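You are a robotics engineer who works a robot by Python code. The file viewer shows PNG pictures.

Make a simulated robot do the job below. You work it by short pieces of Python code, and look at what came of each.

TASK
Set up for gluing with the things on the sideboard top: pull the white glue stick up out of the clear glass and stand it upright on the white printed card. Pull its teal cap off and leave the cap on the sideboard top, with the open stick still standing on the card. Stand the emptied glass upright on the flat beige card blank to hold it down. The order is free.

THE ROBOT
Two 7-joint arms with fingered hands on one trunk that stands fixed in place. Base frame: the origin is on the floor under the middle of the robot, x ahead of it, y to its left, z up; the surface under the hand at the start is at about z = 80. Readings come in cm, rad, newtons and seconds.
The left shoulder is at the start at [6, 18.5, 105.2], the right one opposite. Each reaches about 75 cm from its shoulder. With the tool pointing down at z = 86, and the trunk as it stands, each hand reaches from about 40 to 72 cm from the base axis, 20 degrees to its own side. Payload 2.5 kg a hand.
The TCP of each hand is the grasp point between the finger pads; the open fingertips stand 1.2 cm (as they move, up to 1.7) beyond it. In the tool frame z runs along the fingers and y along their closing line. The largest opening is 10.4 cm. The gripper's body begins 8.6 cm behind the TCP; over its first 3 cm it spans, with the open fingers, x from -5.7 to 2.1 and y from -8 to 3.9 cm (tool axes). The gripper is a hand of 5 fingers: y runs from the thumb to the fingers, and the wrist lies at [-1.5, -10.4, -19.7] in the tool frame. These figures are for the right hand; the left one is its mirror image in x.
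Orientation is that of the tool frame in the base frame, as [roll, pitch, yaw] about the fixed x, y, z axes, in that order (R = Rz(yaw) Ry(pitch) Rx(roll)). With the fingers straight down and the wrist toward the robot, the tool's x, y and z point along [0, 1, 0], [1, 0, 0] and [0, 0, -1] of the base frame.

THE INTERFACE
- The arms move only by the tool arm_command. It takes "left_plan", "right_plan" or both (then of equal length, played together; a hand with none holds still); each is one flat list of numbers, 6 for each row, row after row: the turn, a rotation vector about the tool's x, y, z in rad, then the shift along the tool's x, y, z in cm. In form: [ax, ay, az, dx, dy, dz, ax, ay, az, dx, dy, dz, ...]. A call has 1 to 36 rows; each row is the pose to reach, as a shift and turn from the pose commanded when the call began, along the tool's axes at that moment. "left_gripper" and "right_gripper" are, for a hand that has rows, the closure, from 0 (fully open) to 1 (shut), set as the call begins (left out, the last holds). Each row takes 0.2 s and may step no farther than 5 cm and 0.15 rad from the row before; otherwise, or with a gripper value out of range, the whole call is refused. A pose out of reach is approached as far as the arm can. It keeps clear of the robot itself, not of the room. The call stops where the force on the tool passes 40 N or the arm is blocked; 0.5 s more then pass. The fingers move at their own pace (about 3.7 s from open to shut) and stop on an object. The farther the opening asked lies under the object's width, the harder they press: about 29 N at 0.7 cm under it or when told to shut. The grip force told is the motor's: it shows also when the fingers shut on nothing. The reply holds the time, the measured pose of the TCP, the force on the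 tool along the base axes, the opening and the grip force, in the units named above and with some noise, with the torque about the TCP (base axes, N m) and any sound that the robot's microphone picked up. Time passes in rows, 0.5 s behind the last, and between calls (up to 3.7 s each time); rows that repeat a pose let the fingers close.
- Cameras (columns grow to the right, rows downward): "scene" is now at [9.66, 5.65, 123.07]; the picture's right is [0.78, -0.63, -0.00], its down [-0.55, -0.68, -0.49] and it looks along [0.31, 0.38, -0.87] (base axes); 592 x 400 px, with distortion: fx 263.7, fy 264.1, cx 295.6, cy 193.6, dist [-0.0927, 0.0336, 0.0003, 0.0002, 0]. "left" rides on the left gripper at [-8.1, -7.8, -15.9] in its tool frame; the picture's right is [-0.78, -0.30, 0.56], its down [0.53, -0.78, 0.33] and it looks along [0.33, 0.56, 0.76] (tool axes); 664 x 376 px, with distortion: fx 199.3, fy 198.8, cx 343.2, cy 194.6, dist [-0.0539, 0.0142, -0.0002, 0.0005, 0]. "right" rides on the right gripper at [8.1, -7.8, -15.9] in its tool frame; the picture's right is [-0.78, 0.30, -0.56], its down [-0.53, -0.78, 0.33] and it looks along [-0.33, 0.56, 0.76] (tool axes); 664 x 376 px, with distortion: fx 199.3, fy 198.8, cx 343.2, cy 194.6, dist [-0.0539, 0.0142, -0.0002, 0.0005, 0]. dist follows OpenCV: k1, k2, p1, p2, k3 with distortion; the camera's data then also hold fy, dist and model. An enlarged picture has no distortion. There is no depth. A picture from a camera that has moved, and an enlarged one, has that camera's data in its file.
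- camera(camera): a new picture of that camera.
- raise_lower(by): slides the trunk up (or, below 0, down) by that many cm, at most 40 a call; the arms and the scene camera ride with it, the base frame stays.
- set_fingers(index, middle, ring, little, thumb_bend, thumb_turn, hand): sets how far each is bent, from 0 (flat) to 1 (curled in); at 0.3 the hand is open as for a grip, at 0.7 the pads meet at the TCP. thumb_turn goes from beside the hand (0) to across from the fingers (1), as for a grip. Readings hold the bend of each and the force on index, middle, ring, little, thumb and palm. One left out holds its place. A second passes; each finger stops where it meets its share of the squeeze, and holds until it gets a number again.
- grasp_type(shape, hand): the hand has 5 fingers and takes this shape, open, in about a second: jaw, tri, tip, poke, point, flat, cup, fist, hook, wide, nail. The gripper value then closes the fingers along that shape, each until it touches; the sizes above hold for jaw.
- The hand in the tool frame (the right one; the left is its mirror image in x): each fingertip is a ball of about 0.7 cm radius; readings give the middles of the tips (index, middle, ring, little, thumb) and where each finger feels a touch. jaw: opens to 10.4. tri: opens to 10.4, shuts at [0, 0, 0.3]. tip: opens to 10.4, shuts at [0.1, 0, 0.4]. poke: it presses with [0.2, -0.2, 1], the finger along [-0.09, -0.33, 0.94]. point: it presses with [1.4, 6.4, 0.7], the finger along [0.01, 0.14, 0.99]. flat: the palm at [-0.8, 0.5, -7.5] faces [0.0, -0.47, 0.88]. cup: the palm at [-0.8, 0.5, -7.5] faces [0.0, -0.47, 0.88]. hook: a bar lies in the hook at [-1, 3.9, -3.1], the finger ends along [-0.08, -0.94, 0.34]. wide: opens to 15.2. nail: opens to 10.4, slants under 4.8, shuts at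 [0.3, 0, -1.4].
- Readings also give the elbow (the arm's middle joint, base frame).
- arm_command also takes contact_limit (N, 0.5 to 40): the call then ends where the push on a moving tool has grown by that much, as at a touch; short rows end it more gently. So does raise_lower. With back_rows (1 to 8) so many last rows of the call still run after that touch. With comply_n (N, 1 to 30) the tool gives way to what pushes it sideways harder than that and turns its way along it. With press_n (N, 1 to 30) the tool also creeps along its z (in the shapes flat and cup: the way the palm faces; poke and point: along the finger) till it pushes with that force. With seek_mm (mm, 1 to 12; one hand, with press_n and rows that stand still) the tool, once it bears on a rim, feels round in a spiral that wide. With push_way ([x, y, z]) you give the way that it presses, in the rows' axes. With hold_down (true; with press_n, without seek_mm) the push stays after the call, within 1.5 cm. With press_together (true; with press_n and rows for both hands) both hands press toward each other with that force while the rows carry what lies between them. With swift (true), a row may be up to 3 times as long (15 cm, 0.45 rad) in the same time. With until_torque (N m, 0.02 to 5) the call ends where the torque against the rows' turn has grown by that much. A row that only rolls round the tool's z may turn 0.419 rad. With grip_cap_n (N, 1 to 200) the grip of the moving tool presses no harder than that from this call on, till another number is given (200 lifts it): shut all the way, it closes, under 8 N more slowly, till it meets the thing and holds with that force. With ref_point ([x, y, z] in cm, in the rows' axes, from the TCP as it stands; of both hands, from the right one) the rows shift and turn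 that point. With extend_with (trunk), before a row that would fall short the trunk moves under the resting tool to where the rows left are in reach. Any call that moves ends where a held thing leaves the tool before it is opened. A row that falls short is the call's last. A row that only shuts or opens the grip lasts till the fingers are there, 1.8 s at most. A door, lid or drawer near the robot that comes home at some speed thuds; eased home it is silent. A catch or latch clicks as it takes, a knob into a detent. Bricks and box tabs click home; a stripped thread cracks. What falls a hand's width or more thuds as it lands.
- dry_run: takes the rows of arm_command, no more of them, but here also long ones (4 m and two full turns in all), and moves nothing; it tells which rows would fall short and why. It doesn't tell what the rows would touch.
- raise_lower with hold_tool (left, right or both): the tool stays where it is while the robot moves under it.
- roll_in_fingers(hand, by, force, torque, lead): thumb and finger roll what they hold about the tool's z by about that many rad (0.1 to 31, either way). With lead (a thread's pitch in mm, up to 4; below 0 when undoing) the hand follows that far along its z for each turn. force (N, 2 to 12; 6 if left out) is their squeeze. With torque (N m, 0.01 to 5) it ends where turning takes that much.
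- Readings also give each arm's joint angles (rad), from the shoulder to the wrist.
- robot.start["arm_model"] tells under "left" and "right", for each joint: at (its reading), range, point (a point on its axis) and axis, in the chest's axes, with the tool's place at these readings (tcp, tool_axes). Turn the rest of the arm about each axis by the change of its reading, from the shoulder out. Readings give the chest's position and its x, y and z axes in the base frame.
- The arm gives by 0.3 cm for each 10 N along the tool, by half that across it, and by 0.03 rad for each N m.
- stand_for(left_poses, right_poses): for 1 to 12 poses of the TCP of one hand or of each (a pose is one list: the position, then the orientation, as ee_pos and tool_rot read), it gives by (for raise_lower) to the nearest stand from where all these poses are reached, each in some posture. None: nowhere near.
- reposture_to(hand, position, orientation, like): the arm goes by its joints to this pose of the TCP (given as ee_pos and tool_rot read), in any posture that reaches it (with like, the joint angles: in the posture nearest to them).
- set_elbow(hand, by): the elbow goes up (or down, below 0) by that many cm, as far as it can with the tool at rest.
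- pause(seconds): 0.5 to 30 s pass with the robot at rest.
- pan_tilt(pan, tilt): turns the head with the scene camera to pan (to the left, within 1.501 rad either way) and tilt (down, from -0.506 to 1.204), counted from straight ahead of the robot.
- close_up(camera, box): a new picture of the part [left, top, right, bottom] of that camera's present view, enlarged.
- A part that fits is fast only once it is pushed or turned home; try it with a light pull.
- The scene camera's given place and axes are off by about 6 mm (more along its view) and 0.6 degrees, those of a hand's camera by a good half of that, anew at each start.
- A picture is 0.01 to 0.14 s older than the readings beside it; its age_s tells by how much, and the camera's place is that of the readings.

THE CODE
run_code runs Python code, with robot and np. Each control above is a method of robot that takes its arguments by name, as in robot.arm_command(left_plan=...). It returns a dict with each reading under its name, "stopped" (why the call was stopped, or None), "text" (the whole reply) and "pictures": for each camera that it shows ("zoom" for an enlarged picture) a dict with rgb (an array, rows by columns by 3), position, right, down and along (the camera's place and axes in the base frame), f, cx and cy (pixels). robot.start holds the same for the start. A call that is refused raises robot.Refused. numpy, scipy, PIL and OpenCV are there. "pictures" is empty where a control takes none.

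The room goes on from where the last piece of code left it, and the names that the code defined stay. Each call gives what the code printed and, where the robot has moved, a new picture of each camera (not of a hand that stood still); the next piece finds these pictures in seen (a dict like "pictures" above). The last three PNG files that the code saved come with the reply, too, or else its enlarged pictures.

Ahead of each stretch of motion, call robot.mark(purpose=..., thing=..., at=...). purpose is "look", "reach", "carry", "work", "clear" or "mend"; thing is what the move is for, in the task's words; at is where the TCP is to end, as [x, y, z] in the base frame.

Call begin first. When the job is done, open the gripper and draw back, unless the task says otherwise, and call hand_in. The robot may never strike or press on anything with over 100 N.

Request:
begin()

```text
The code runs in /workdir/runs/start0.
time_s: 0.0
left_ee_pos: [32.38, 35.06, 105.1]
left_tool_rot: [-3.139, -0.001, 1.57]
left_force: [-0.8, 0.3, -0.3]
left_wrist_torque: [0.02, -0.01, 0.03]
left_width: 10.36
left_gripper_force: 0.0
left_shape: jaw
left_bend: [0.3, 0.3, 0.3, 0.3, 0.3, 0.97]
left_finger forces: [0.0, 0.0, 0.0, 0.0, 0.0, 0.0]
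left_fingertips: [[-0.62, 5.88, 0.31], [1.07, 5.91, 0.43], [2.78, 6.02, 0.02], [4.25, 5.71, -1.92], [-0.03, -5.88, 0.2]]
left_joint angles: [-0.122, 1.539, 1.031, 2.046, 1.672, -1.813, 0.461]
left_elbow: [7.1, 45.52, 106.19]
right_ee_pos: [43.93, 6.78, 109.68]
right_tool_rot: [-3.139, -0.001, 1.573]
right_force: [0.8, 0.6, -0.2]
right_wrist_torque: [0.01, 0.04, -0.03]
right_width: 10.39
right_gripper_force: 0.1
right_shape: jaw
right_bend: [0.3, 0.3, 0.3, 0.3, 0.3, 0.97]
right_finger forces: [0.0, 0.0, 0.0, 0.1, 0.0, 0.0]
right_fingertips: [[0.54, 5.79, 0.27], [-1.06, 5.89, 0.39], [-2.82, 5.92, 0.04], [-4.35, 5.67, -1.93], [0.0, -5.93, 0.14]]
right_joint angles: [2.244, 0.082, -1.492, 1.36, -1.56, 1.653, -1.862]
right_elbow: [27.08, -18.63, 122.24]
trunk travel left (down, up): [-60.7, 24.3]
chest position: [0.32, 0.33, 105.31]
chest axes: [[1.0, 0.0004, -0.0028], [-0.0004, 1.0, -0.0022], [0.0028, 0.0022, 1.0]]
head pan, tilt: [0.894, 1.056]
at 0 s; pictures: scene, right, left
```

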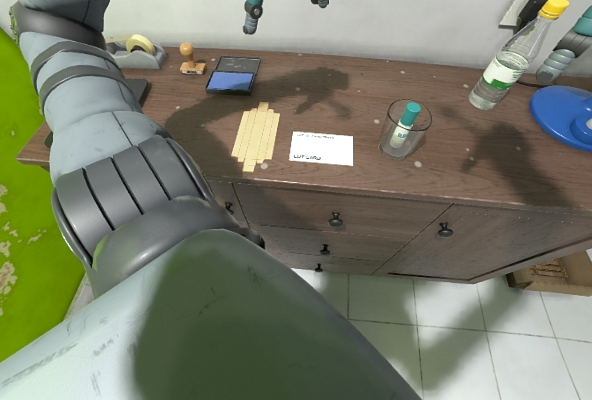

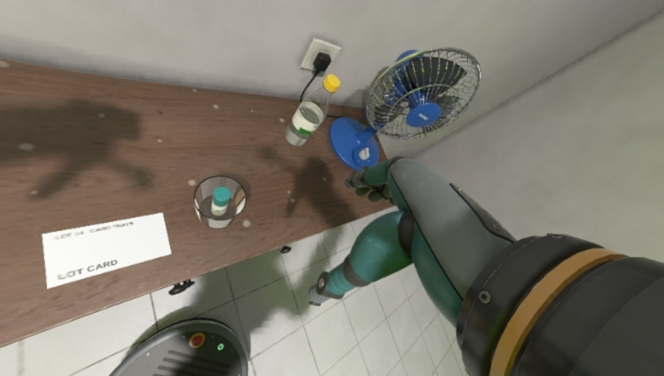

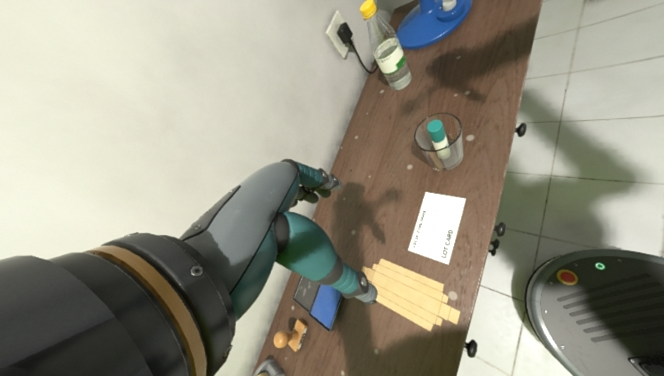

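```python
import json
print(robot.start.keys())
print(robot.start["arm_model"])
for k,p in robot.start["pictures"].items():
    print(k,{a:(b if a!='rgb' else b.shape) for a,b in p.items()})
z1=robot.close_up(camera="scene",box=[360,85,460,170])
z2=robot.close_up(camera="right",box=[175,160,265,240])
z3=robot.close_up(camera="left",box=[395,100,485,180])
for z in (z1,z2,z3):
    print({a:(b if a!='rgb' else b.shape) for a,b in z["pictures"]["zoom"].items()})
```

```text
dict_keys(['stopped', 'text', 'time_s', 'left_ee_pos', 'left_tool_rot', 'left_force', 'left_wrist_torque', 'left_width', 'left_gripper_force', 'left_shape', 'left_bend', 'left_finger forces', 'left_fingertips', 'left_joint angles', 'left_elbow', 'right_ee_pos', 'right_tool_rot', 'right_force', 'right_wrist_torque', 'right_width', 'right_gripper_force', 'right_shape', 'right_bend', 'right_finger forces', 'right_fingertips', 'right_joint angles', 'right_elbow', 'trunk travel left (down, up)', 'chest position', 'chest axes', 'head pan, tilt', 'pictures', 'arm_model'])
{'left': {'at': [-0.1227, 1.54008, 1.03132, 2.04553, 1.67115, -1.81287, 0.46147], 'range': [[-1.15192, 2.96706], [-0.40143, 2.56563], [-2.56563, 2.56563], [0.03491, 2.51327], [-2.86234, 2.86234], [-2.00713, 2.00713], [-3.00197, 3.00197]], 'point': [[5.71, 12.25, 0.04], [5.7, 18.27, 0.05], [5.68, 26.36, -0.18], [6.83, 45.3, 0.87], [11.84, 43.55, 7.38], [21.32, 36.01, 19.79], [24.65, 36.02, 15.41]], 'axis': [[0.0, -1.0, -0.0022], [0.9928, 0.0003, -0.1197], [0.0037, -0.9996, 0.0282], [0.7904, -0.0144, -0.6124], [-0.5465, 0.4351, -0.7155], [-0.3546, -0.8943, -0.273], [-0.6055, -0.0028, 0.7958]], 'slides': [False, False, False, False, False, False, False], 'tcp': [31.86, 34.58, 0.11], 'tool_axes': [[0.0002, 1.0, 0.0038], [1.0, -0.0003, 0.0046], [0.0046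, 0.0038, -1.0]]}, 'right': {'at': [2.24449, 0.08203, -1.49243, 1.35961, -1.56085, 1.65318, -1.86244], 'range': [[-1.15192, 2.96706], [-0.40143, 2.56563], [-2.56563, 2.56563], [0.03491, 2.51327], [-2.86234, 2.86234], [-2.00713, 2.00713], [-3.00197, 3.00197]], 'point': [[5.71, -12.71, -0.02], [5.71, -18.73, -0.03], [12.0, -19.41, 5.02], [26.72, -19.0, 17.04], [29.68, -11.79, 20.2], [32.75, 4.74, 24.4], [36.08, 4.77, 20.02]], 'axis': [[0.0, -1.0, -0.0022], [0.6261, 0.0017, -0.7797], [0.7771, -0.0834, 0.6238], [-0.6292, -0.0798, 0.7731], [0.1772, 0.9538, 0.2426], [-0.763, 0.2888, -0.5783], [0.605, 0.0038, -0.7962]], 'slides': [False, False, False, False, False, False, False], 'tcp': [43.27, 6.33, 4.72], 'tool_axes': [[-0.0012, 1.0, 0.0038], [1.0, 0.0012, 0.004], [0.004, 0.0038, -1.0]]}}
scene {'position': array([  9.66,   5.65, 123.07]), 'right': array([ 0.7793, -0.6266, -0.0008]), 'down': array([-0.547 , -0.6797, -0.4887]), 'along': array([ 0.3057,  0.3813, -0.8724]), 'f': 263.7, 'cx': 295.6, 'cy': 193.6, 'fy': 264.1, 'dist': array([-0.0927,  0.0336,  0.0003,  0.0002,  0.    ]), 'model': 'radial', 'age_s': 0.114, 'rgb': (400, 592, 3)}
right {'position': array([ 35.98,  14.93, 125.57]), 'right': array([ 0.2993, -0.775 ,  0.5567]), 'down': array([-0.7763, -0.537 , -0.3301]), 'along': array([ 0.5547, -0.3334, -0.7623]), 'f': 199.3, 'cx': 343.2, 'cy': 194.6, 'fy': 198.8, 'dist': array([-0.0539,  0.0142, -0.0002,  0.0005,  0.    ]), 'model': 'radial', 'age_s': 0.098, 'rgb': (376, 664, 3)}
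left {'position': array([ 24.6 ,  27.01, 120.85]), 'right': array([-0.2962, -0.7765, -0.5561]), 'down': array([-0.7775,  0.5342, -0.3318]), 'along': array([ 0.5547,  0.334 , -0.762 ]), 'f': 199.3, 'cx': 343.2, 'cy': 194.6, 'fy': 198.8, 'dist': array([-0.0539,  0.0142, -0.0002,  0.0005,  0.    ]), 'model': 'radial', 'age_s': 0.089, 'rgb': (376, 664, 3)}
{'position': array([  9.66,   5.65, 123.07]), 'right': array([ 0.7793, -0.6266, -0.0008]), 'down': array([-0.547 , -0.6797, -0.4887]), 'along': array([ 0.3057,  0.3813, -0.8724]), 'f': 1171.5, 'cx': -230.0, 'cy': 504.1, 'age_s': 0.114, 'rgb': (399, 592, 3)}
{'position': array([ 35.98,  14.93, 125.57]), 'right': array([ 0.2993, -0.775 ,  0.5567]), 'down': array([-0.7763, -0.537 , -0.3301]), 'along': array([ 0.5547, -0.3334, -0.7623]), 'f': 903.3, 'cx': 905.9, 'cy': 162.7, 'age_s': 0.098, 'rgb': (377, 664, 3)}
{'position': array([ 24.6 ,  27.01, 120.85]), 'right': array([-0.2962, -0.7765, -0.5561]), 'down': array([-0.7775,  0.5342, -0.3318]), 'along': array([ 0.5547,  0.334 , -0.762 ]), 'f': 901.3, 'cx': -116.9, 'cy': 443.0, 'age_s': 0.089, 'rgb': (377, 664, 3)}
at 0 s; pictures: 002_zoom.png, 003_zoom.png, 004_zoom.png
```

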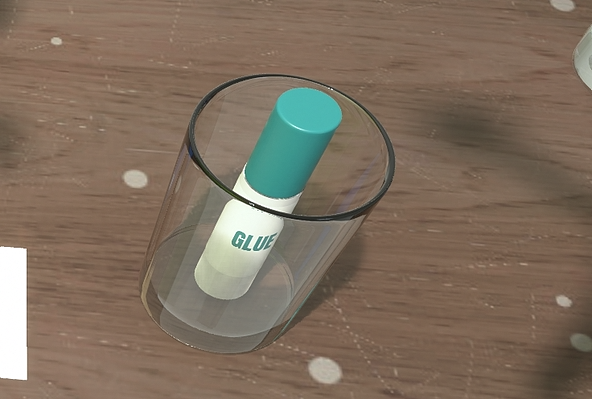

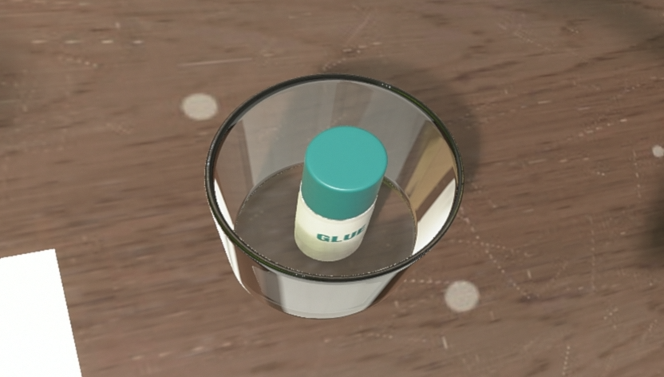

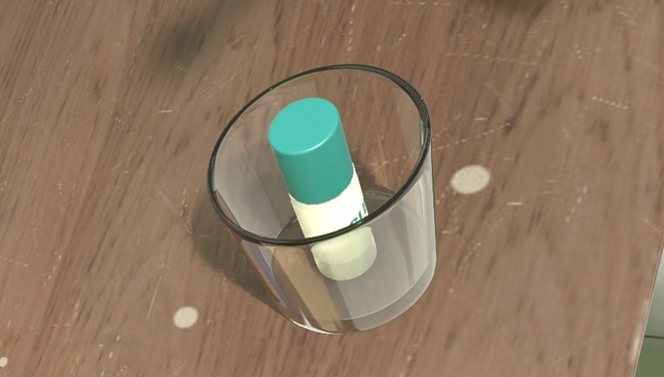

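```python
import cv2
from PIL import Image
from scipy.spatial.transform import Rotation as Rot
from scipy.optimize import least_squares
S=robot.start["pictures"]
Z=[z["pictures"]["zoom"] for z in (z1,z2,z3)]
def ray(p,u,v):
    fx=p['f'];fy=p.get('fy',fx)
    if 'dist' in p:
        K=np.array([[fx,0,p['cx']],[0,fy,p['cy']],[0,0,1.]])
        x,y=cv2.undistortPoints(np.array([[[u,v]]],float),K,np.array(p['dist'],float))[0,0]
    else: x,y=(u-p['cx'])/fx,(v-p['cy'])/fy
    d=x*np.array(p['right'])+y*np.array(p['down'])+np.array(p['along'])
    return np.array(p['position'],float),d/np.linalg.norm(d)
def proj(p,P):
    P=np.atleast_2d(P)-p['position']
    x=P@p['right']/(P@p['along']);y=P@p['down']/(P@p['along'])
    if 'dist' in p:
        k1,k2,p1,p2,k3=p['dist'];r=x*x+y*y;s=1+k1*r+k2*r*r
        x,y=x*s+2*p1*x*y+p2*(r+2*x*x),y*s+p1*(r+2*y*y)+2*p2*x*y
    return np.c_[p['cx']+p['f']*x,p['cy']+p.get('fy',p['f'])*y]
def onz(p,u,v,z):
    o,d=ray(p,u,v);return o+d*(z-o[2])/d[2]
def tri(obs):
    A=np.zeros((3,3));b=np.zeros(3);rs=[]
    for p,u,v in obs:
        o,d=ray(p,u,v);M=np.eye(3)-np.outer(d,d);A+=M;b+=M@o;rs.append((o,M))
    X=np.linalg.solve(A,b);return X.round(2),[round(float(np.linalg.norm(M@(X-o))),2) for o,M in rs]
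print('cap top',tri([(Z[0],309,110),(Z[1],346,158),(Z[2],304.5,125.5)]))
print('spot A',tri([(Z[0],135,179),(Z[1],199.5,106.5),(Z[2],185.5,317)]))
print('spot B',tri([(Z[0],325,371),(Z[1],461.5,296.5),(Z[2],470,179.5)]))
a=robot.close_up(camera="scene",box=[215,90,365,185])
b=robot.close_up(camera="left",box=[340,180,520,340])
c=robot.close_up(camera="right",box=[20,190,200,300])
ZC=[z["pictures"]["zoom"] for z in (a,b,c)]
```

```text
cap top (array([47.4 , 19.81, 91.35]), [0.24, 0.28, 0.26])
spot A (array([49.93, 26.92, 80.61]), [0.28, 0.33, 0.15])
spot B (array([48.08, 13.91, 80.3 ]), [0.21, 0.32, 0.23])
at 0 s; pictures: 005_zoom.png, 006_zoom.png, 007_zoom.png
```

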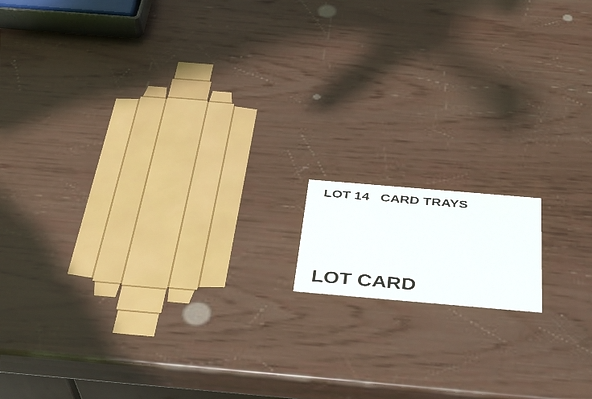

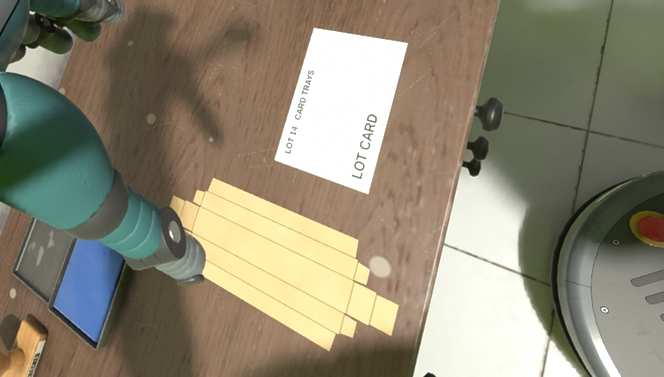

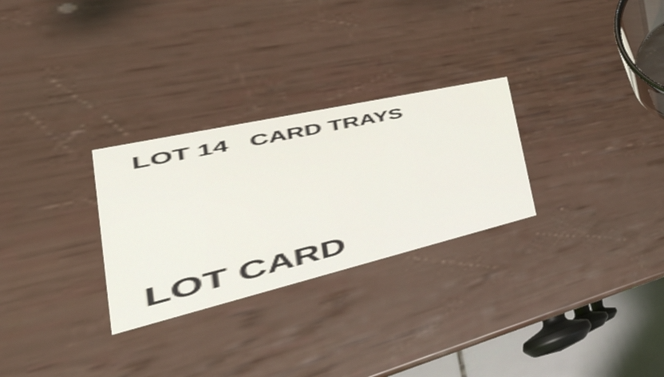

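```python
card=[]
for o in [((309,179.5),(275,160),(92,150)),((541,198),(314,28),(507,77)),((542,312.5),(408,42.5),(536,214.5)),((293,291.5),(369,193.5),(112,334))]:
    r=tri([(ZC[i],*o[i]) for i in range(3)]);print(r, [onz(ZC[i],*o[i],80).round(1) for i in range(3)]);card.append(r[0])
print('card',np.mean(card,0))
for o in [((257,109),(213,178.5)),((225,287),(358,240)),((68,274),(330,351)),((113,333),(391,336)),((154,336),(398,303))]:
    print(tri([(ZC[i],*o[i]) for i in range(2)]))
print([onz(ZC[0],*o,80.3).round(1) for o in [(257,109),(225,287),(68,274),(116,98)]])
# rims
rim=[[(189,140),(200,102),(240,77),(280,74),(340,89),(382,128),(395,165),(378,203),(325,219),(270,211),(215,184)],
[(206,175),(222,122),(270,87),(335,74),(400,89),(447,129),(464,180),(447,236),(400,268),(335,280),(270,267),(222,227)],
[(208,180),(222,134),(270,89),(345,64),(400,79),(426,110),(431,140),(410,186),(360,225),(285,244),(230,228)]]
def fitcirc(pics,pts,x0):
    def res(x):
        out=[]
        for p,ps in zip(pics,pts):
            for u,v in ps:
                P=onz(p,u,v,x[2]);out.append(np.hypot(*(P[:2]-x[:2]))-x[3])
        return out
    r=least_squares(res,x0);return r.x.round(2),np.std(r.fun)
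print(fitcirc(Z,rim,[47,20,89,4]))
for i in range(3):
    for z in (88.5,89,89.5):
        P=np.array([onz(Z[i],u,v,z) for u,v in rim[i]])
        r=least_squares(lambda x:np.hypot(*(P[:,:2]-x[:2]).T)-x[2],[47,20,4]);print(i,z,r.x.round(2),np.std(r.fun).round(3))
cap=[[(277,105),(290,90),(308,87),(333,97),(342,115),(333,130),(315,134),(290,126)],[(305,158),(318,134),(346,126),(376,137),(387,160),(375,183),(345,191),(316,180)],[(269,133),(283,108),(310,97),(333,104),(340,118),(327,141),(298,154),(276,148)]]
print(fitcirc(Z,cap,[47,20,91,1.5]))
for i in range(3):
    P=np.array([onz(Z[i],u,v,91.3) for u,v in cap[i]])
    r=least_squares(lambda x:np.hypot(*(P[:,:2]-x[:2]).T)-x[2],[47,20,4]);print(i,r.x.round(2),np.std(r.fun).round(3))
print('edge',[onz(S['scene'],*o,80.3).round(1) for o in [(20,160),(240,178),(450,202),(590,212),(140,46),(300,57),(480,67)]])
print('bottle',onz(S['scene'],484,100,80.3),tri([(S['scene'],556,5),(S['right'],332,81),(S['left'],368,6)]))
print('fanbase',onz(S['scene'],530,105,81),onz(S['scene'],575,147,81))
print('ink',[onz(S['scene'],*o,81).round(1) for o in [(206,92),(251,95),(261,57),(221,56)]])
```

```text
(array([33.71, 35.87, 80.7 ]), [0.42, 0.05, 0.4]) [array([34. , 36.8, 80. ]), array([33.9, 36. , 80. ]), array([33.8, 35.8, 80. ])]
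(array([42.63, 27.09, 80.62]), [0.31, 0.11, 0.38]) [array([43.1, 27.7, 80. ]), array([42.8, 27.2, 80. ]), array([42.8, 26.9, 80. ])]
(array([37.43, 21.77, 80.45]), [0.27, 0.09, 0.35]) [array([37.7, 22.2, 80. ]), array([37.5, 21.8, 80. ]), array([37.5, 21.5, 80. ])]
(array([28.47, 30.61, 80.49]), [0.41, 0.1, 0.4]) [array([28.6, 31.3, 80. ]), array([28.6, 30.7, 80. ]), array([28.5, 30.4, 80. ])]
card [35.56  28.835 80.565]
(array([34.37, 41.65, 81.42]), [0.2, 0.2])
(array([25.85, 33.16, 80.76]), [0.21, 0.21])
(array([20.09, 38.85, 80.71]), [0.32, 0.32])
(array([19.89, 34.47, 80.53]), [0.26, 0.26])
(array([21.43, 32.98, 80.57]), [0.32, 0.32])
[array([34.9, 42.7, 80.3]), array([25.9, 33.6, 80.3]), array([19.9, 39.4, 80.3]), array([29. , 48.6, 80.3])]
(array([47.37, 19.83, 89.76,  3.9 ]), np.float64(0.24901275689439673))
0 88.5 [48.95 20.57  4.12] 0.064
0 89 [48.38 20.35  4.06] 0.063
0 89.5 [47.81 20.14  4.01] 0.062
1 88.5 [47.92 19.65  4.04] 0.044
1 89 [47.76 19.59  3.98] 0.044
1 89.5 [47.6  19.53  3.93] 0.043
2 88.5 [47.93 19.73  3.97] 0.036
2 89 [47.57 19.84  3.91] 0.035
2 89.5 [47.21 19.96  3.85] 0.035
(array([47.35, 19.83, 91.48,  1.22]), np.float64(0.21862636653752632))
0 [47.72 20.05  1.25] 0.03
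1 [47.56 19.54  1.2 ] 0.008
2 [47.17 19.94  1.18] 0.018
edge [array([-16.4,  68. ,  80.3]), array([18.4, 33.8, 80.3]), array([46.1,  4.7, 80.3]), array([ 65.8, -13.9,  80.3]), array([20.2, 91.4, 80.3]), array([52.1, 56.6, 80.3]), array([88.8, 23.6, 80.3])]
bottle [77.42172826 15.81718828 80.3       ] (array([ 74.66,  15.74, 101.67]), [0.25, 0.3, 0.53])
fanbase [84.16126979  7.57180254 81.        ] [79.16825701 -5.0729762  81.        ]
ink [array([25.1, 59.3, 81. ]), array([32.9, 51.4, 81. ]), array([43.4, 62.4, 81. ]), array([35.4, 69.8, 81. ])]
at 0 s; pictures: none, as the robot has not moved
```

```python
last=dict(robot.start)
def RR(rpy): return Rot.from_euler('xyz',rpy).as_matrix()
def rpy(R): return Rot.from_matrix(R).as_euler('xyz')
def meas(h,r=None):
    r=r or last; return np.array(r[h+'_ee_pos'],float),RR(r[h+'_tool_rot'])
cmd={h:meas(h) for h in ('left','right')}
def Rdown(psi,lean=0):
    # psi: heading of tool y (deg); lean: turn about tool y (deg)
    a=np.radians(psi);y=np.array([np.cos(a),np.sin(a),0]);z=np.array([0,0,-1.]);x=np.cross(y,z)
    return np.c_[x,y,z]@Rot.from_rotvec([0,np.radians(lean),0]).as_matrix()
def rows(h,poses):
    p0,R0=cmd[h];out=[]
    for p,R in poses:
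        out+=list(Rot.from_matrix(R0.T@R).as_rotvec())+list(R0.T@(np.array(p,float)-p0))
    return [float(v) for v in out]
print(Rdown(0,-65).round(2))
for psi in (30,45,60):
    r=robot.dry_run(right_plan=rows('right',[([47.4,19.8,96],Rdown(psi)),([47.4,19.8,90],Rdown(psi)),([47.4,19.8,101],Rdown(psi)),([35.6,28.8,99],Rdown(psi)),([35.6,28.8,89],Rdown(psi))]))
    print(psi,r['text'])
for psi in (-15,0,15,30):
    r=robot.dry_run(left_plan=rows('left',[([34,40,95],Rdown(psi,-65)),([35.6,28.8,84.5],Rdown(psi,-65))]))
    print(psi,r['text'])
```

```text
[[ 0.    1.    0.  ]
 [ 0.42  0.   -0.91]
 [-0.91  0.   -0.42]]
30 right hand would fall short: row 4, 5 (row 4: the arm would meet the robot's body; short by 8.5 cm and 0.0 rad; no clear posture reaches the last pose from here; it does with the tool turned by [0.227, 0.122, 0.0] rad about the base axes; with extend_with the robot looks for a place from which the rows are in reach)
right fingertips at the last pose, as now bent (base frame): [[40.2, 32.1, 88.7], [41.1, 30.7, 88.6], [42.0, 29.2, 89.0], [42.6, 27.8, 90.9], [30.4, 25.8, 88.8]]
45 right hand would fall short: row 4, 5 (row 4: the arm would meet the robot's body; short by 4.8 cm and 0.0 rad; no clear posture reaches the last pose from here; it does with the tool turned by [0.192, 0.192, 0.0] rad about the base axes; with extend_with the robot looks for a place from which the rows are in reach)
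right fingertips at the last pose, as now bent (base frame): [[39.2, 33.2, 88.7], [40.4, 32.1, 88.6], [41.6, 30.9, 89.0], [42.6, 29.7, 90.9], [31.3, 24.5, 88.8]]
60 right hand would fall short: row 3, 4, 5 (row 3: joint 7 at its end (1 is at the shoulder); short by 3.4 cm and 0.0 rad; no clear posture reaches the last pose from here; it does with the tool turned by [0.14, 0.227, 0.0] rad about the base axes; with extend_with the robot looks for a place from which the rows are in reach)
right fingertips at the last pose, as now bent (base frame): [[37.9, 34.0, 88.7], [39.4, 33.3, 88.6], [40.9, 32.4, 89.0], [42.1, 31.5, 90.9], [32.5, 23.6, 88.8]]
-15 every row is in reach
left fingertips at the last pose, as now bent (base frame): [[41.1, 26.7, 84.9], [41.3, 27.2, 83.3], [41.7, 28.3, 82.0], [42.0, 30.6, 81.4], [29.9, 30.0, 84.4]]
0 every row is in reach
left fingertips at the last pose, as now bent (base frame): [[41.4, 28.1, 84.9], [41.5, 28.8, 83.3], [41.6, 29.8, 82.0], [41.3, 32.2, 81.4], [29.7, 28.5, 84.4]]
15 every row is in reach
left fingertips at the last pose, as now bent (base frame): [[41.3, 29.7, 84.9], [41.3, 30.3, 83.3], [41.1, 31.4, 82.0], [40.2, 33.6, 81.4], [30.0, 27.0, 84.4]]
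30 every row is in reach
left fingertips at the last pose, as now bent (base frame): [[40.9, 31.1, 84.9], [40.7, 31.7, 83.3], [40.2, 32.7, 81.9], [38.8, 34.6, 81.4], [30.6, 25.6, 84.4]]
at 0 s; pictures: scene
```

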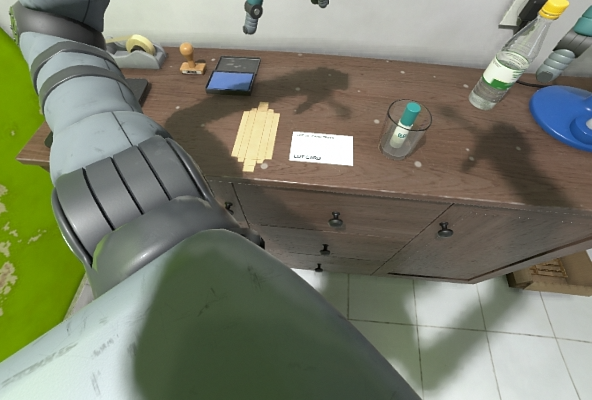

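```python
for lean in (0,10,20,30):
  for psi in (-20,0,20,40):
    R=Rdown(psi,lean)
    P=[[47.4,19.8,96],[47.4,19.8,90],[47.4,19.8,101],[36.8,27.6,97],[36.8,27.6,89]]
    r=robot.dry_run(right_plan=rows('right',[(p,R) for p in P]))
    s=robot.stand_for(right_poses=[list(map(float,list(p)+list(rpy(R)))) for p in P])
    print(lean,psi,r['text'].split('\n')[0][:190],'|',s['text'][:150])
```

```text
0 -20 right hand would fall short: row 1, 2, 3, 4, 5 (row 1: the arm would meet the robot's body; short by 6.6 cm and 0.122 rad; no clear posture reaches the last pose from here; with extend_with  | by: None
0 0 right hand would fall short: row 1, 2, 3, 4, 5 (row 1: the arm would meet the robot's body; short by 2.1 cm and 0.0 rad; no clear posture reaches the last pose from here; it does with the to | by: None
0 20 right hand would fall short: row 4, 5 (row 4: the arm would meet the robot's body; short by 10.0 cm and 0.0 rad; no clear posture reaches the last pose from here; it does with the tool turne | by: None
0 40 right hand would fall short: row 4, 5 (row 4: the arm would meet the robot's body; short by 3.5 cm and 0.0 rad; no clear posture reaches the last pose from here; it does with the tool turned | by: None
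10 -20 right hand would fall short: row 1, 2, 3, 4, 5 (row 1: the arm would meet the robot's body; short by 2.3 cm and 0.052 rad; no clear posture reaches the last pose from here; it does with the  | by: None
10 0 right hand would fall short: row 4, 5 (row 4: the arm would meet the robot's body; short by 9.3 cm and 0.0 rad; no clear posture reaches the last pose from here; it does with the tool turned | by: None
10 20 right hand would fall short: row 4, 5 (row 4: the arm would meet the robot's body; short by 2.2 cm and 0.0 rad; no clear posture reaches the last pose from here; it does with the tool turned | by: None
10 40 every row is in reach | by: 10.0
20 -20 right hand would fall short: row 4, 5 (row 4: the arm would meet the robot's body; short by 10.2 cm and 0.0 rad; no clear posture reaches the last pose from here; it does with the tool turne | by: None
20 0 right hand would fall short: row 4, 5 (row 4: the arm would meet the robot's body; short by 2.2 cm and 0.0 rad; no clear posture reaches the last pose from here; it does with the tool turned | by: None
20 20 every row is in reach | by: 10.0
20 40 every row is in reach | by: 10.0
30 -20 right hand would fall short: row 4, 5 (row 4: the arm would meet the robot's body; short by 4.6 cm and 0.0 rad; no clear posture reaches the last pose from here; it does with the tool turned | by: None
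30 0 every row is in reach | by: 0.0
30 20 every row is in reach | by: 10.0
30 40 every row is in reach | by: 0.0
at 0 s; pictures: scene
```

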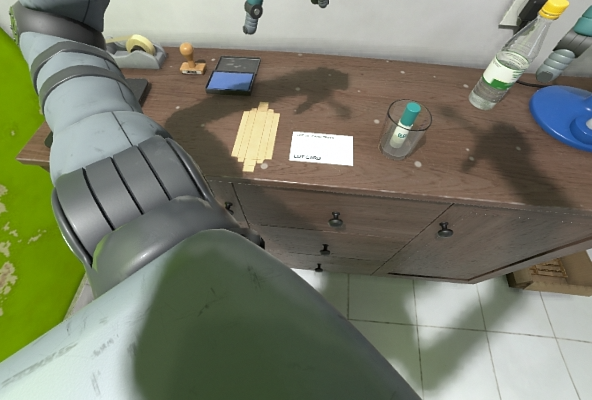

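```python
AM=robot.start['arm_model']
def fk(h,q,r=None):
    r=r or last
    m=AM[h];C=np.array(r['chest axes']).T;c=np.array(r['chest position'])
    R=np.eye(3);t=np.zeros(3);pts=[]
    for i in range(7):
        p=np.array(m['point'][i]);a=np.array(m['axis'][i]);a=a/np.linalg.norm(a)
        pts.append(c+C@(R@p+t))
        Ri=Rot.from_rotvec(a*(q[i]-m['at'][i])).as_matrix()
        t=R@(p-Ri@p)+t;R=R@Ri
    return c+C@(R@np.array(m['tcp'])+t),C@R@np.array(m['tool_axes']).T,np.array(pts)
def ik(h,p,R,q0):
    lo,hi=np.array(AM[h]['range']).T
    def res(q):
        P,Q,_=fk(h,q);return np.r_[P-p,20*Rot.from_matrix(Q@R.T).as_rotvec(),0.05*(q-q0)]
    r=least_squares(res,np.clip(q0,lo+1e-3,hi-1e-3),bounds=(lo,hi));return r.x,np.linalg.norm(r.fun[:6])
np.set_printoptions(precision=2,suppress=True,linewidth=160)
q=np.array(last['right_joint angles'])
for p in P:
    q,e=ik('right',np.array(p),Rdown(38,15),q);print(q,round(e,2),fk('right',q)[2][[3,5]].ravel())
q=np.array(last['left_joint angles'])
for p,l in (([33,38,100],-30),([34,40,90],-60),([36.8,27.6,84.5],-62)):
    q,e=ik('left',np.array(p),Rdown(15,l),q);print(q,round(e,2),fk('left',q)[2][[3,5]].ravel())
for lean,psi in ((15,35),(15,40),(20,30),(20,35)):
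  for pl in (0,15,30):
    R=Rdown(psi,lean);L=Rdown(pl,-62)
    rp=[([47.4,19.8,96],R),([47.4,19.8,90],R),([47.4,19.8,101],R),([36.5,27.9,97],R),([36.5,27.9,89],R),([36.5,27.9,89],R),([36.5,27.9,89],R),([36.5,27.9,95],R)]
    lp=[cmd['left']]*3+[([33,40,95],L),([33,38,88],L),([35,34,86],L),([36.5,27.9,84.5],L),([36.5,27.9,84.5],L)]
    r=robot.dry_run(right_plan=rows('right',rp),left_plan=rows('left',lp))
    print(lean,psi,pl,[t[:250] for t in r['text'].split('\n') if 'fingertips' not in t])
```

```text
[ 1.75 -0.07 -1.47  1.12 -1.6   1.06 -2.48] 0.0 [ 32.36 -14.55 110.35  43.2    8.2  114.66]
[ 1.65 -0.05 -1.55  1.18 -1.69  0.95 -2.43] 0.0 [ 32.84 -15.14 107.35  43.2    8.2  108.66]
[ 1.84 -0.11 -1.39  1.01 -1.53  1.15 -2.55] 0.0 [ 31.61 -13.51 112.72  43.2    8.2  119.66]
[ 1.86 -0.27 -1.47  1.27 -1.71  1.1  -2.08] 0.0 [ 30.46  -9.3  112.64  32.61  16.   115.67]
[ 1.71 -0.26 -1.62  1.35 -1.87  0.97 -1.96] 0.0 [ 31.38  -9.52 108.76  32.61  16.   107.67]
[-0.16  1.14  1.1   1.95  1.61 -1.76  0.57] 0.0 [  5.31  43.83  95.53  20.02  46.08 116.33]
[-0.13  0.72  1.04  1.63  1.69 -1.65  0.26] 0.0 [ 4.46 37.73 86.22 19.29 54.52 98.56]
[-0.18  0.38  0.8   2.02  1.48 -1.43  0.35] 0.0 [ 2.95 29.86 80.88 22.02 42.4  92.43]
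15 35 0 ['every row is in reach']
15 35 15 ['every row is in reach']
15 35 30 ['every row is in reach']
15 40 0 ['every row is in reach']
15 40 15 ['every row is in reach']
15 40 30 ['every row is in reach']
20 30 0 ['every row is in reach']
20 30 15 ['every row is in reach']
20 30 30 ['every row is in reach']
20 35 0 ['every row is in reach']
20 35 15 ['every row is in reach']
20 35 30 ['every row is in reach']
at 0 s; pictures: scene
```

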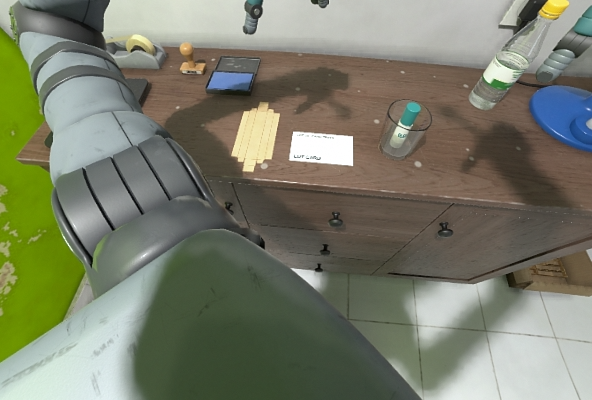

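```python
from scipy.spatial.transform import Slerp
from scipy.interpolate import PchipInterpolator
def path(h,way,n=None,vs=2.6,ws=0.10):
    W=[cmd[h]]+[(np.array(p,float),R) for p,R in way]
    d=[max(np.linalg.norm(W[i+1][0]-W[i][0])/vs,np.linalg.norm(Rot.from_matrix(W[i][1].T@W[i+1][1]).as_rotvec())/ws,1e-3) for i in range(len(W)-1)]
    s=np.r_[0,np.cumsum(d)]
    n=n or max(2,int(np.ceil(s[-1])))
    t=np.arange(1,n+1)/n;t=0.4*t+0.6*(3*t**2-2*t**3);t=np.clip(t*s[-1],0,s[-1])
    Pp=PchipInterpolator(s,np.array([w[0] for w in W]))(t)
    Rs=Slerp(s,Rot.from_matrix([w[1] for w in W]))(t).as_matrix()
    return list(zip(Pp,Rs))
def show(r,hs):
    print('t',r['time_s'],'stopped:',r['stopped'])
    for h in hs:
        for k in ('ee_pos','tool_rot','force','wrist_torque','width','gripper_force','bend','finger forces','fingertips','elbow','joint angles'):
            print(' ',h,k,r.get(h+'_'+k))
    for k in r:
        if k not in robot.start: print('  *',k,r[k])
def go(left=None,right=None,**kw):
    global last
    a={}
    if left and right:
        n=max(len(left),len(right));left=left+[left[-1]]*(n-len(left));right=right+[right[-1]]*(n-len(right))
    if left:a['left_plan']=rows('left',left)
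    if right:a['right_plan']=rows('right',right)
    r=robot.arm_command(**a,**kw);last=r
    hs=[]
    for h,pl in (('left',left),('right',right)):
        if pl:
            hs.append(h)
            cmd[h]=meas(h) if (r['stopped'] or 'press_n' in kw or 'comply_n' in kw) else (np.array(pl[-1][0],float),pl[-1][1])
    show(r,hs);return r
def tips(h,r=None):
    r=r or last;p,R=meas(h,r);return p+np.array(r[h+'_fingertips'])@R.T
def zoom(cam,P,w=45):
    p=robot.camera(camera=cam)['pictures'][cam];u,v=proj(p,np.array(P,float))[0];H,Wd=p['rgb'].shape[:2]
    hh=w*H/Wd
    return robot.close_up(camera=cam,box=[int(max(0,u-w)),int(max(0,v-hh)),int(min(Wd,u+w)),int(min(H,v+hh))])['pictures']['zoom']
RG=Rdown(37,15)
robot.mark(purpose="reach",thing="white glue stick",at=[47.4,19.8,90.3])
last=robot.grasp_type(shape="tri",hand="right");show(last,['right'])
r=go(right=path('right',[([46.8,18.2,101],Rdown(30,13)),([47.4,19.8,95],RG)],n=11),right_gripper=0.58)
print(tips('right'))
A=[zoom('scene',[47.4,19.8,91],60),zoom('left',[47.4,19.8,91],60),zoom('right',[47.4,19.8,92],90)]
```

```text
t 0.9 stopped: None
  right ee_pos [43.84, 6.83, 109.62]
  right tool_rot [-3.138, 0.001, 1.573]
  right force [0.3, 0.4, -0.2]
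  right wrist_torque [0.03, 0.01, -0.02]
  right width 10.19
  right gripper_force 0.0
  right bend [0.31, 0.3, 0.92, 0.92, 0.3, 0.97]
  right finger forces [0.0, 0.0, 0.1, 0.1, 0.1, 0.0]
  right fingertips [[0.73, 5.7, 0.31], [-0.88, 5.91, 0.44], [-2.48, -0.83, -4.95], [-3.65, -0.88, -5.54], [0.0, -5.93, 0.14]]
  right elbow [27.08, -18.63, 122.24]
  right joint angles [2.244, 0.082, -1.492, 1.36, -1.56, 1.655, -1.862]
t 4.2 stopped: None
  right ee_pos [47.27, 19.7, 95.08]
  right tool_rot [-3.141, -0.259, 2.216]
  right force [-0.4, 0.3, 0.5]
  right wrist_torque [0.0, 0.0, -0.01]
  right width 4.25
  right gripper_force 0.1
  right bend [0.53, 0.53, 0.95, 0.96, 0.54, 1.0]
  right finger forces [0.1, 0.1, 0.1, 0.0, 0.0, 0.1]
  right fingertips [[0.74, 2.85, 0.45], [-1.01, 2.86, 0.32], [-2.6, -0.66, -5.64], [-3.7, -0.81, -6.19], [0.04, -2.95, 0.33]]
  right elbow [32.37, -15.27, 110.97]
  right joint angles [1.78, -0.044, -1.534, 1.175, -1.583, 1.009, -2.421]
  * right joints allow a turn about the tool's z of [0.698, -0.349]
[[ 49.05  22.08  94.83]
 [ 50.09  20.71  94.51]
 [ 49.13  16.14  99.87]
 [ 49.73  15.09 100.12]
 [ 44.84  18.02  94.77]]
at 4 s; pictures: scene, right, 065_zoom.png, 067_zoom.png, 069_zoom.png
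```

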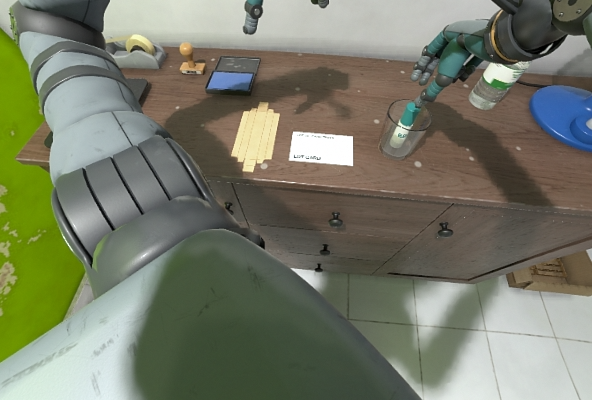

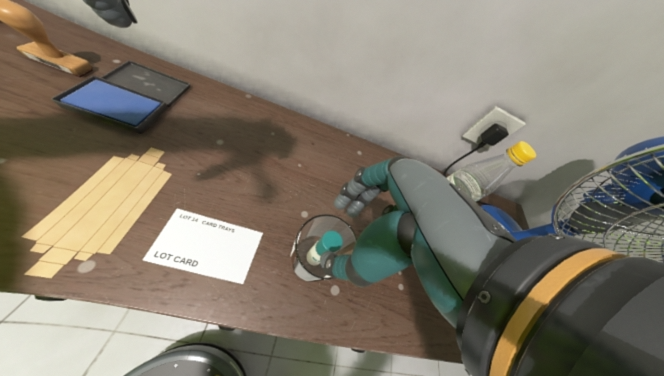

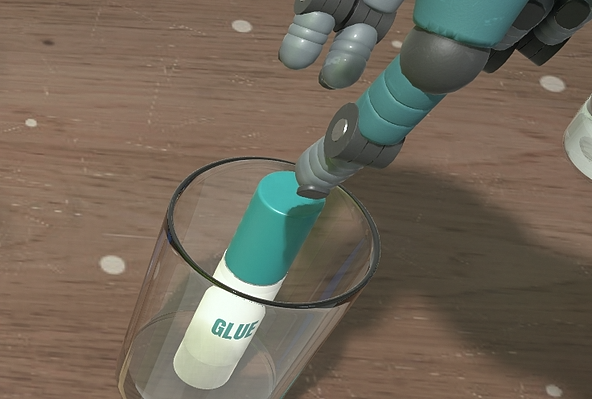

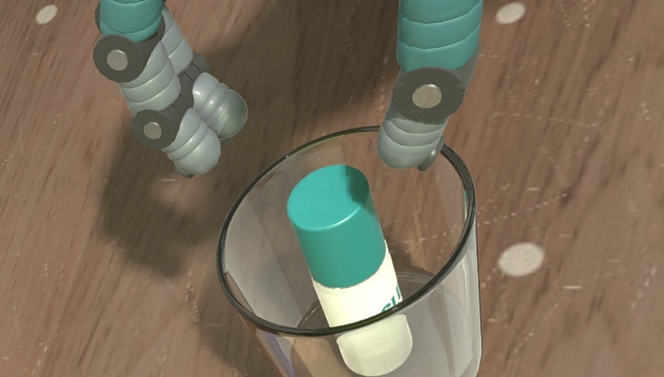

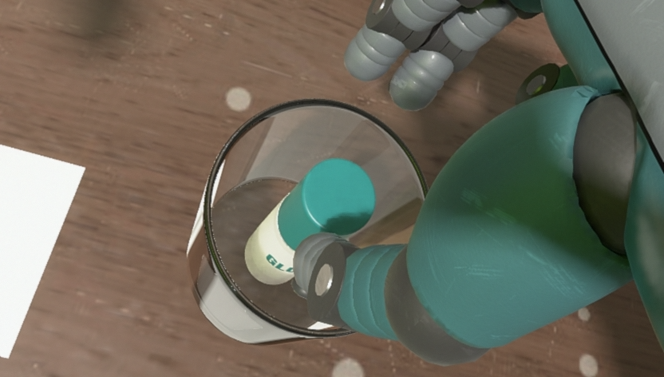

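```python
T=tips('right')
for p in A: print(proj(p,T[[0,1,4]]).ravel())
obs=[] # (cam,pic,u,v,key)
cams=['scene','left','right']
def add(key,lst):
    for c,p,u,v in lst: obs.append((c,p,u,v,key))
add('cap',[('scene',Z[0],309,110),('right',Z[1],346,158),('left',Z[2],304.5,125.5),('left',A[1],328.5,197.5),('right',A[2],338,196)])
add('A',[('scene',Z[0],135,179),('right',Z[1],199.5,106.5),('left',Z[2],185.5,317),('right',A[2],238.5,99)])
add('B',[('scene',Z[0],325,371),('right',Z[1],461.5,296.5),('left',Z[2],470,179.5)])
for i,o in enumerate([((309,179.5),(275,160),(92,150)),((541,198),(314,28),(507,77)),((542,312.5),(408,42.5),(536,214.5)),((293,291.5),(369,193.5),(112,334))]):
    add('c%d'%i,[(cams[j],ZC[j],*o[j]) for j in range(3)])
add('c1',[('right',A[2],85,167.5)]);add('c2',[('right',A[2],8,358)])
known={'i':T[0],'m':T[1],'t':T[4]}
add('i',[('scene',A[0],299,50),('left',A[1],196,150),('right',A[2],368,57)])
add('m',[('scene',A[0],341,66),('left',A[1],224,115),('right',A[2],413,85)])
add('t',[('scene',A[0],316,174),('left',A[1],403,143)])
def corr(p,e):
    Rm=np.c_[p['right'],p['down'],p['along']];q=dict(p)
    q['position']=p['position']+Rm@e[:3];R2=Rm@Rot.from_rotvec(e[3:]).as_matrix()
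    q['right'],q['down'],q['along']=R2.T;return q
def ba():
    keys=sorted({o[4] for o in obs})
    X0=[known[k] if k in known else tri([o[1:4] for o in obs if o[4]==k])[0] for k in keys]
    def res(x):
        E=x[:18].reshape(3,6);X=dict(zip(keys,x[19:].reshape(-1,3)));out=[]
        for c,p,u,v,k in obs:
            o,d=ray(corr(p,E[cams.index(c)]),u,v);out+=list(np.cross(d,X[k]-o)/0.08)
        for i,s in enumerate((1,.6,.6)): out+=list(E[i,:3]/(0.5*s))+list(E[i,3:]/(0.008*s))
        for k in known: out+=list((X[k]-known[k])/0.1)
        for k in ('A','B','c0','c1','c2','c3'): out.append((X[k][2]-x[18])/0.04)
        return np.array(out)
    r=least_squares(res,np.r_[np.zeros(18),80.3,np.ravel(X0)])
    E=dict(zip(cams,r.x[:18].reshape(3,6)));X=dict(zip(keys,r.x[19:].reshape(-1,3)))
    print('cost',r.cost,'table',r.x[18]);print({k:(v[:3],np.degrees(v[3:])) for k,v in E.items()});print(X);return E,X,r.x[18]
E,X,ZT=ba()
Zc=[corr(Z[0],E['scene']),corr(Z[1],E['right']),corr(Z[2],E['left'])]
print('rim',fitcirc(Zc,rim,[47,20,89,4]));print('cap',fitcirc(Zc,cap,[47,20,91,1.2]))
```

```text
[309.93  68.33 355.88  83.83 327.46 184.49]
[204.74 136.66 231.    94.77 416.46 123.31]
[368.91  64.45 417.15  93.33 322.56 265.66]
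cost 7.913662048061244 table 80.36127168006301
{'scene': (array([0.42, 0.14, 0.5 ]), array([-0.22,  0.24,  0.09])), 'left': (array([ 0.04, -0.2 , -0.4 ]), array([ 0.16,  0.07, -0.12])), 'right': (array([0.03, 0.13, 0.06]), array([-0.13,  0.02,  0.35]))}
{'A': array([50.19, 26.57, 80.36]), 'B': array([48.1 , 13.52, 80.36]), 'c0': array([33.92, 35.62, 80.36]), 'c1': array([42.84, 26.76, 80.36]), 'c2': array([37.53, 21.41, 80.36]), 'c3': array([28.62, 30.28, 80.36]), 'cap': array([47.54, 19.43, 91.19]), 'i': array([49.07, 22.1 , 94.89]), 'm': array([50.03, 20.79, 94.52]), 't': array([44.86, 18.02, 94.7 ])}
rim (array([47.57, 19.45, 89.49,  3.92]), np.float64(0.059739020473122455))
cap (array([47.57, 19.43, 91.2 ,  1.21]), np.float64(0.03223120441793453))
at 4 s; pictures: none, as the robot has not moved
```

```python
robot.mark(purpose="reach",thing="white glue stick",at=[47.6,19.5,90.1])
r=go(right=path('right',[([47.58,19.48,92.6],RG),([47.58,19.48,90.1],RG)],n=7),right_gripper=0.64,contact_limit=6)
print(tips('right'))
if not r['stopped']:
    r=go(right=[cmd['right']]*2,right_gripper=1.0,grip_cap_n=20)
    print(tips('right'))
A=[zoom('scene',[47.4,19.8,88],60),zoom('left',[47.4,19.8,88],60),zoom('right',[47.4,19.8,89],90)]
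```

```text
t 6.7 stopped: None
  right ee_pos [47.45, 19.37, 90.17]
  right tool_rot [-3.141, -0.259, 2.216]
  right force [-0.2, -0.1, 0.0]
  right wrist_torque [0.0, 0.01, -0.01]
  right width 3.78
  right gripper_force 0.1
  right bend [0.56, 0.55, 0.95, 0.96, 0.55, 1.0]
  right finger forces [0.0, 0.0, 0.1, 0.0, 0.1, 0.1]
  right fingertips [[0.81, 2.53, 0.39], [-0.89, 2.65, 0.37], [-2.54, -0.67, -5.45], [-3.5, -0.83, -6.28], [0.07, -2.78, 0.23]]
  right elbow [32.91, -15.79, 108.63]
  right joint angles [1.695, -0.021, -1.6, 1.229, -1.665, 0.92, -2.381]
  * right joints allow a turn about the tool's z of [0.873, -0.349]
[[48.94 21.6  90.  ]
 [50.03 20.35 89.58]
 [49.23 15.89 94.79]
 [49.79 14.88 95.34]
 [45.15 17.8  89.97]]
t 8.6 stopped: None
  right ee_pos [47.44, 19.38, 90.17]
  right tool_rot [-3.141, -0.259, 2.216]
  right force [-0.1, 0.6, -0.1]
  right wrist_torque [0.04, -0.03, 0.02]
  right width 1.62
  right gripper_force 20.2
  right bend [0.64, 0.64, 0.99, 1.0, 0.63, 1.0]
  right finger forces [9.5, 9.6, 0.0, 0.0, 18.5, 0.0]
  right fingertips [[0.75, 1.43, 0.36], [-1.02, 1.53, 0.43], [-2.56, -0.66, -6.25], [-3.58, -0.7, -6.7], [0.17, -1.59, 0.24]]
  right elbow [32.87, -15.92, 108.53]
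  right joint angles [1.695, -0.021, -1.6, 1.229, -1.665, 0.92, -2.379]
  * left_mean force [-0.13, -0.03, -0.02]
  * right_mean force [0.04, 0.0, 0.38]
  * right_touch [[0.57, 1.13, 0.32], [-0.77, 1.06, 0.52], None, None, [0.11, -1.16, 0.29]]
  * right joints allow a turn about the tool's z of [0.873, -0.349]
[[48.09 20.89 90.01]
 [49.19 19.6  89.49]
 [49.37 15.73 95.56]
 [50.   14.83 95.73]
 [46.03 18.6  89.98]]
at 9 s; pictures: scene, right, 074_zoom.png, 076_zoom.png, 078_zoom.png
```

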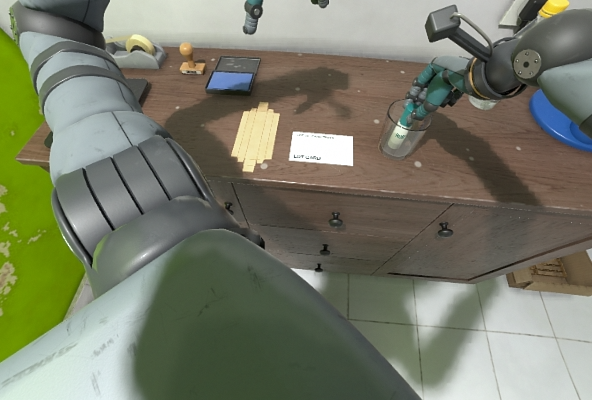

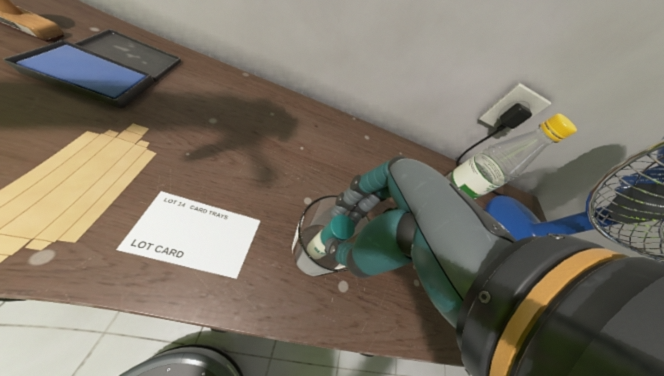

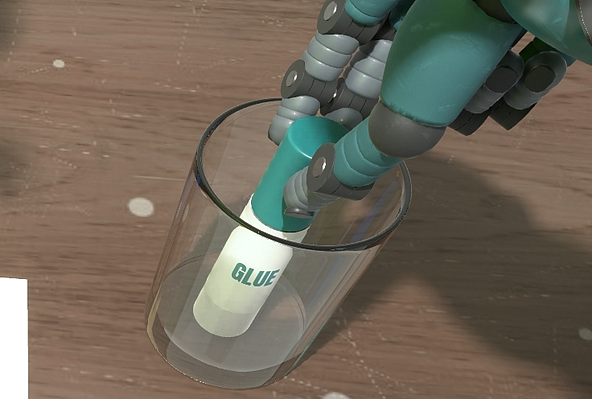

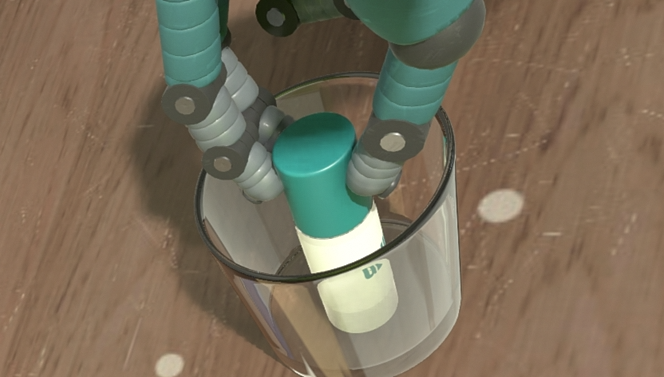

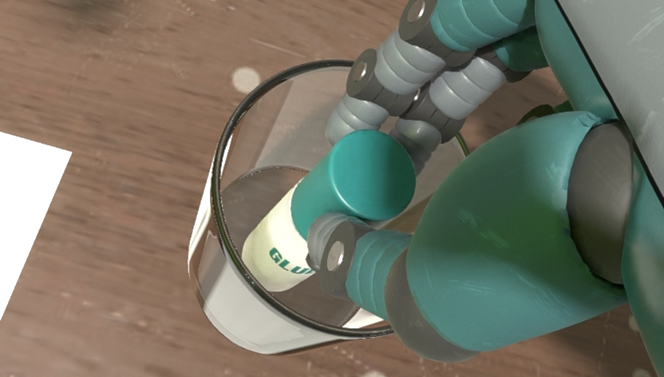

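```python
LG=Rdown(15,-62)
ST=np.array([36.1,28.2])
lpre=np.r_[ST,84.3]-10*LG[:,2]
rp=path('right',[([47.58,19.48,96],RG),([47.5,19.55,100.5],RG),([44.5,21.8,101.6],RG),([40.0,25.3,100.3],RG),([36.6,27.8,95.5],RG),([*ST,91.5],RG)],n=20)
lp=path('left',[([32.5,39,96],Rdown(8,-35)),(lpre,LG)],n=18)
lp=lp+[lp[-1]]*2
d=robot.dry_run(right_plan=rows('right',rp),left_plan=rows('left',lp));print(d['text'])
for (a,Ra),(b,Rb) in zip(rp,lp): print(a,b,np.linalg.norm(a+Ra@[8.1,-7.8,-15.9]-b-Rb@[-8.1,-7.8,-15.9]).round(1))
if 'every row is in reach' in d['text']:
    robot.mark(purpose="carry",thing="white glue stick",at=[36.1,28.2,89.3])
    last=robot.grasp_type(shape="tri",hand="left")
    r=go(left=lp,right=rp,left_gripper=0.42)
    A=[zoom('scene',[*ST,87],60),zoom('left',[*ST,87],90),zoom('right',[*ST,88],90)]
```

```text
every row is in reach
left fingertips at the last pose, as now bent (base frame): [[39.5, 37.6, 89.4], [39.5, 38.3, 87.8], [39.3, 39.4, 86.5], [38.4, 41.6, 86.1], [28.2, 34.9, 88.9]]
right fingertips at the last pose, as now bent (base frame): [[36.7, 29.7, 91.3], [37.7, 28.3, 90.9], [37.8, 24.5, 96.9], [38.5, 23.5, 97.1], [34.6, 27.3, 91.2]]
[47.58 19.48 90.85] [ 32.38  35.43 104.65] 21.6
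[47.58 19.48 91.84] [ 32.38  35.91 104.05] 21.4
[47.58 19.48 93.05] [ 32.38  36.45 103.3 ] 21.3
[47.58 19.48 94.46] [ 32.39  37.02 102.43] 21.3
[47.58 19.48 96.03] [ 32.4   37.56 101.47] 21.7
[47.57 19.49 97.97] [ 32.41  38.06 100.42] 22.4
[47.53 19.52 99.89] [32.43 38.47 99.32] 23.5
[ 47.17  19.8  100.9 ] [32.45 38.77 98.18] 24.4
[ 45.4   21.12 101.5 ] [32.48 38.95 97.02] 23.8
[ 43.72  22.4  101.55] [32.5  39.   95.86] 23.3
[ 42.11  23.66 101.19] [32.59 38.93 94.72] 22.8
[ 40.61  24.83 100.61] [32.74 38.74 93.62] 22.3
[39.36 25.78 99.86] [32.93 38.47 92.59] 22.0
[38.19 26.64 98.63] [33.14 38.13 91.63] 21.4
[37.24 27.32 97.17] [33.35 37.75 90.77] 20.9
[36.67 27.75 95.77] [33.54 37.36 90.03] 20.5
[36.4  27.96 94.51] [33.7  37.01 89.44] 20.3
[36.22 28.11 93.32] [33.81 36.73 88.99] 20.0
[36.12 28.18 92.3 ] [33.81 36.73 88.99] 19.6
[36.1 28.2 91.5] [33.81 36.73 88.99] 19.3
t 14.6 stopped: None
  left ee_pos [33.89, 36.56, 88.9]
  left tool_rot [3.141, 1.084, 1.834]
  left force [-0.2, 0.0, 0.6]
  left wrist_torque [0.01, 0.0, 0.02]
  left width 5.97
  left gripper_force 0.1
  left bend [0.47, 0.47, 0.95, 0.96, 0.47, 1.0]
  left finger forces [0.1, 0.1, 0.1, 0.1, 0.0, 0.0]
  left fingertips [[-0.9, 3.68, 0.35], [0.86, 3.74, 0.28], [2.49, -0.71, -5.47], [3.57, -0.88, -6.21], [-0.03, -3.82, 0.33]]
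  left elbow [3.7, 35.21, 83.9]
  left joint angles [-0.155, 0.595, 1.038, 1.791, 1.674, -1.628, 0.318]
  right ee_pos [35.84, 28.09, 91.46]
  right tool_rot [-3.141, -0.259, 2.216]
  right force [0.3, 0.2, 0.1]
  right wrist_torque [0.02, -0.02, 0.0]
  right width 1.51
  right gripper_force 19.5
  right bend [0.64, 0.64, 1.0, 1.0, 0.63, 1.0]
  right finger forces [9.8, 10.4, 0.1, 0.1, 19.0, 0.0]
  right fingertips [[0.75, 1.43, 0.36], [-1.02, 1.53, 0.43], [-2.5, -0.39, -6.62], [-3.7, -0.58, -7.14], [-0.05, -1.59, 0.27]]
  right elbow [30.62, -9.35, 111.39]
  right joint angles [1.815, -0.272, -1.613, 1.368, -1.803, 0.99, -1.911]
  * right_touch [[0.59, 1.07, 0.32], [-0.9, 1.08, 0.37], None, None, [-0.06, -1.07, 0.33]]
  * left joints allow a turn about the tool's z of [1.571, -2.793]
  * right joints allow a turn about the tool's z of [0.175, -0.524]
at 15 s; pictures: scene, right, left, 084_zoom.png, 086_zoom.png, 088_zoom.png
```

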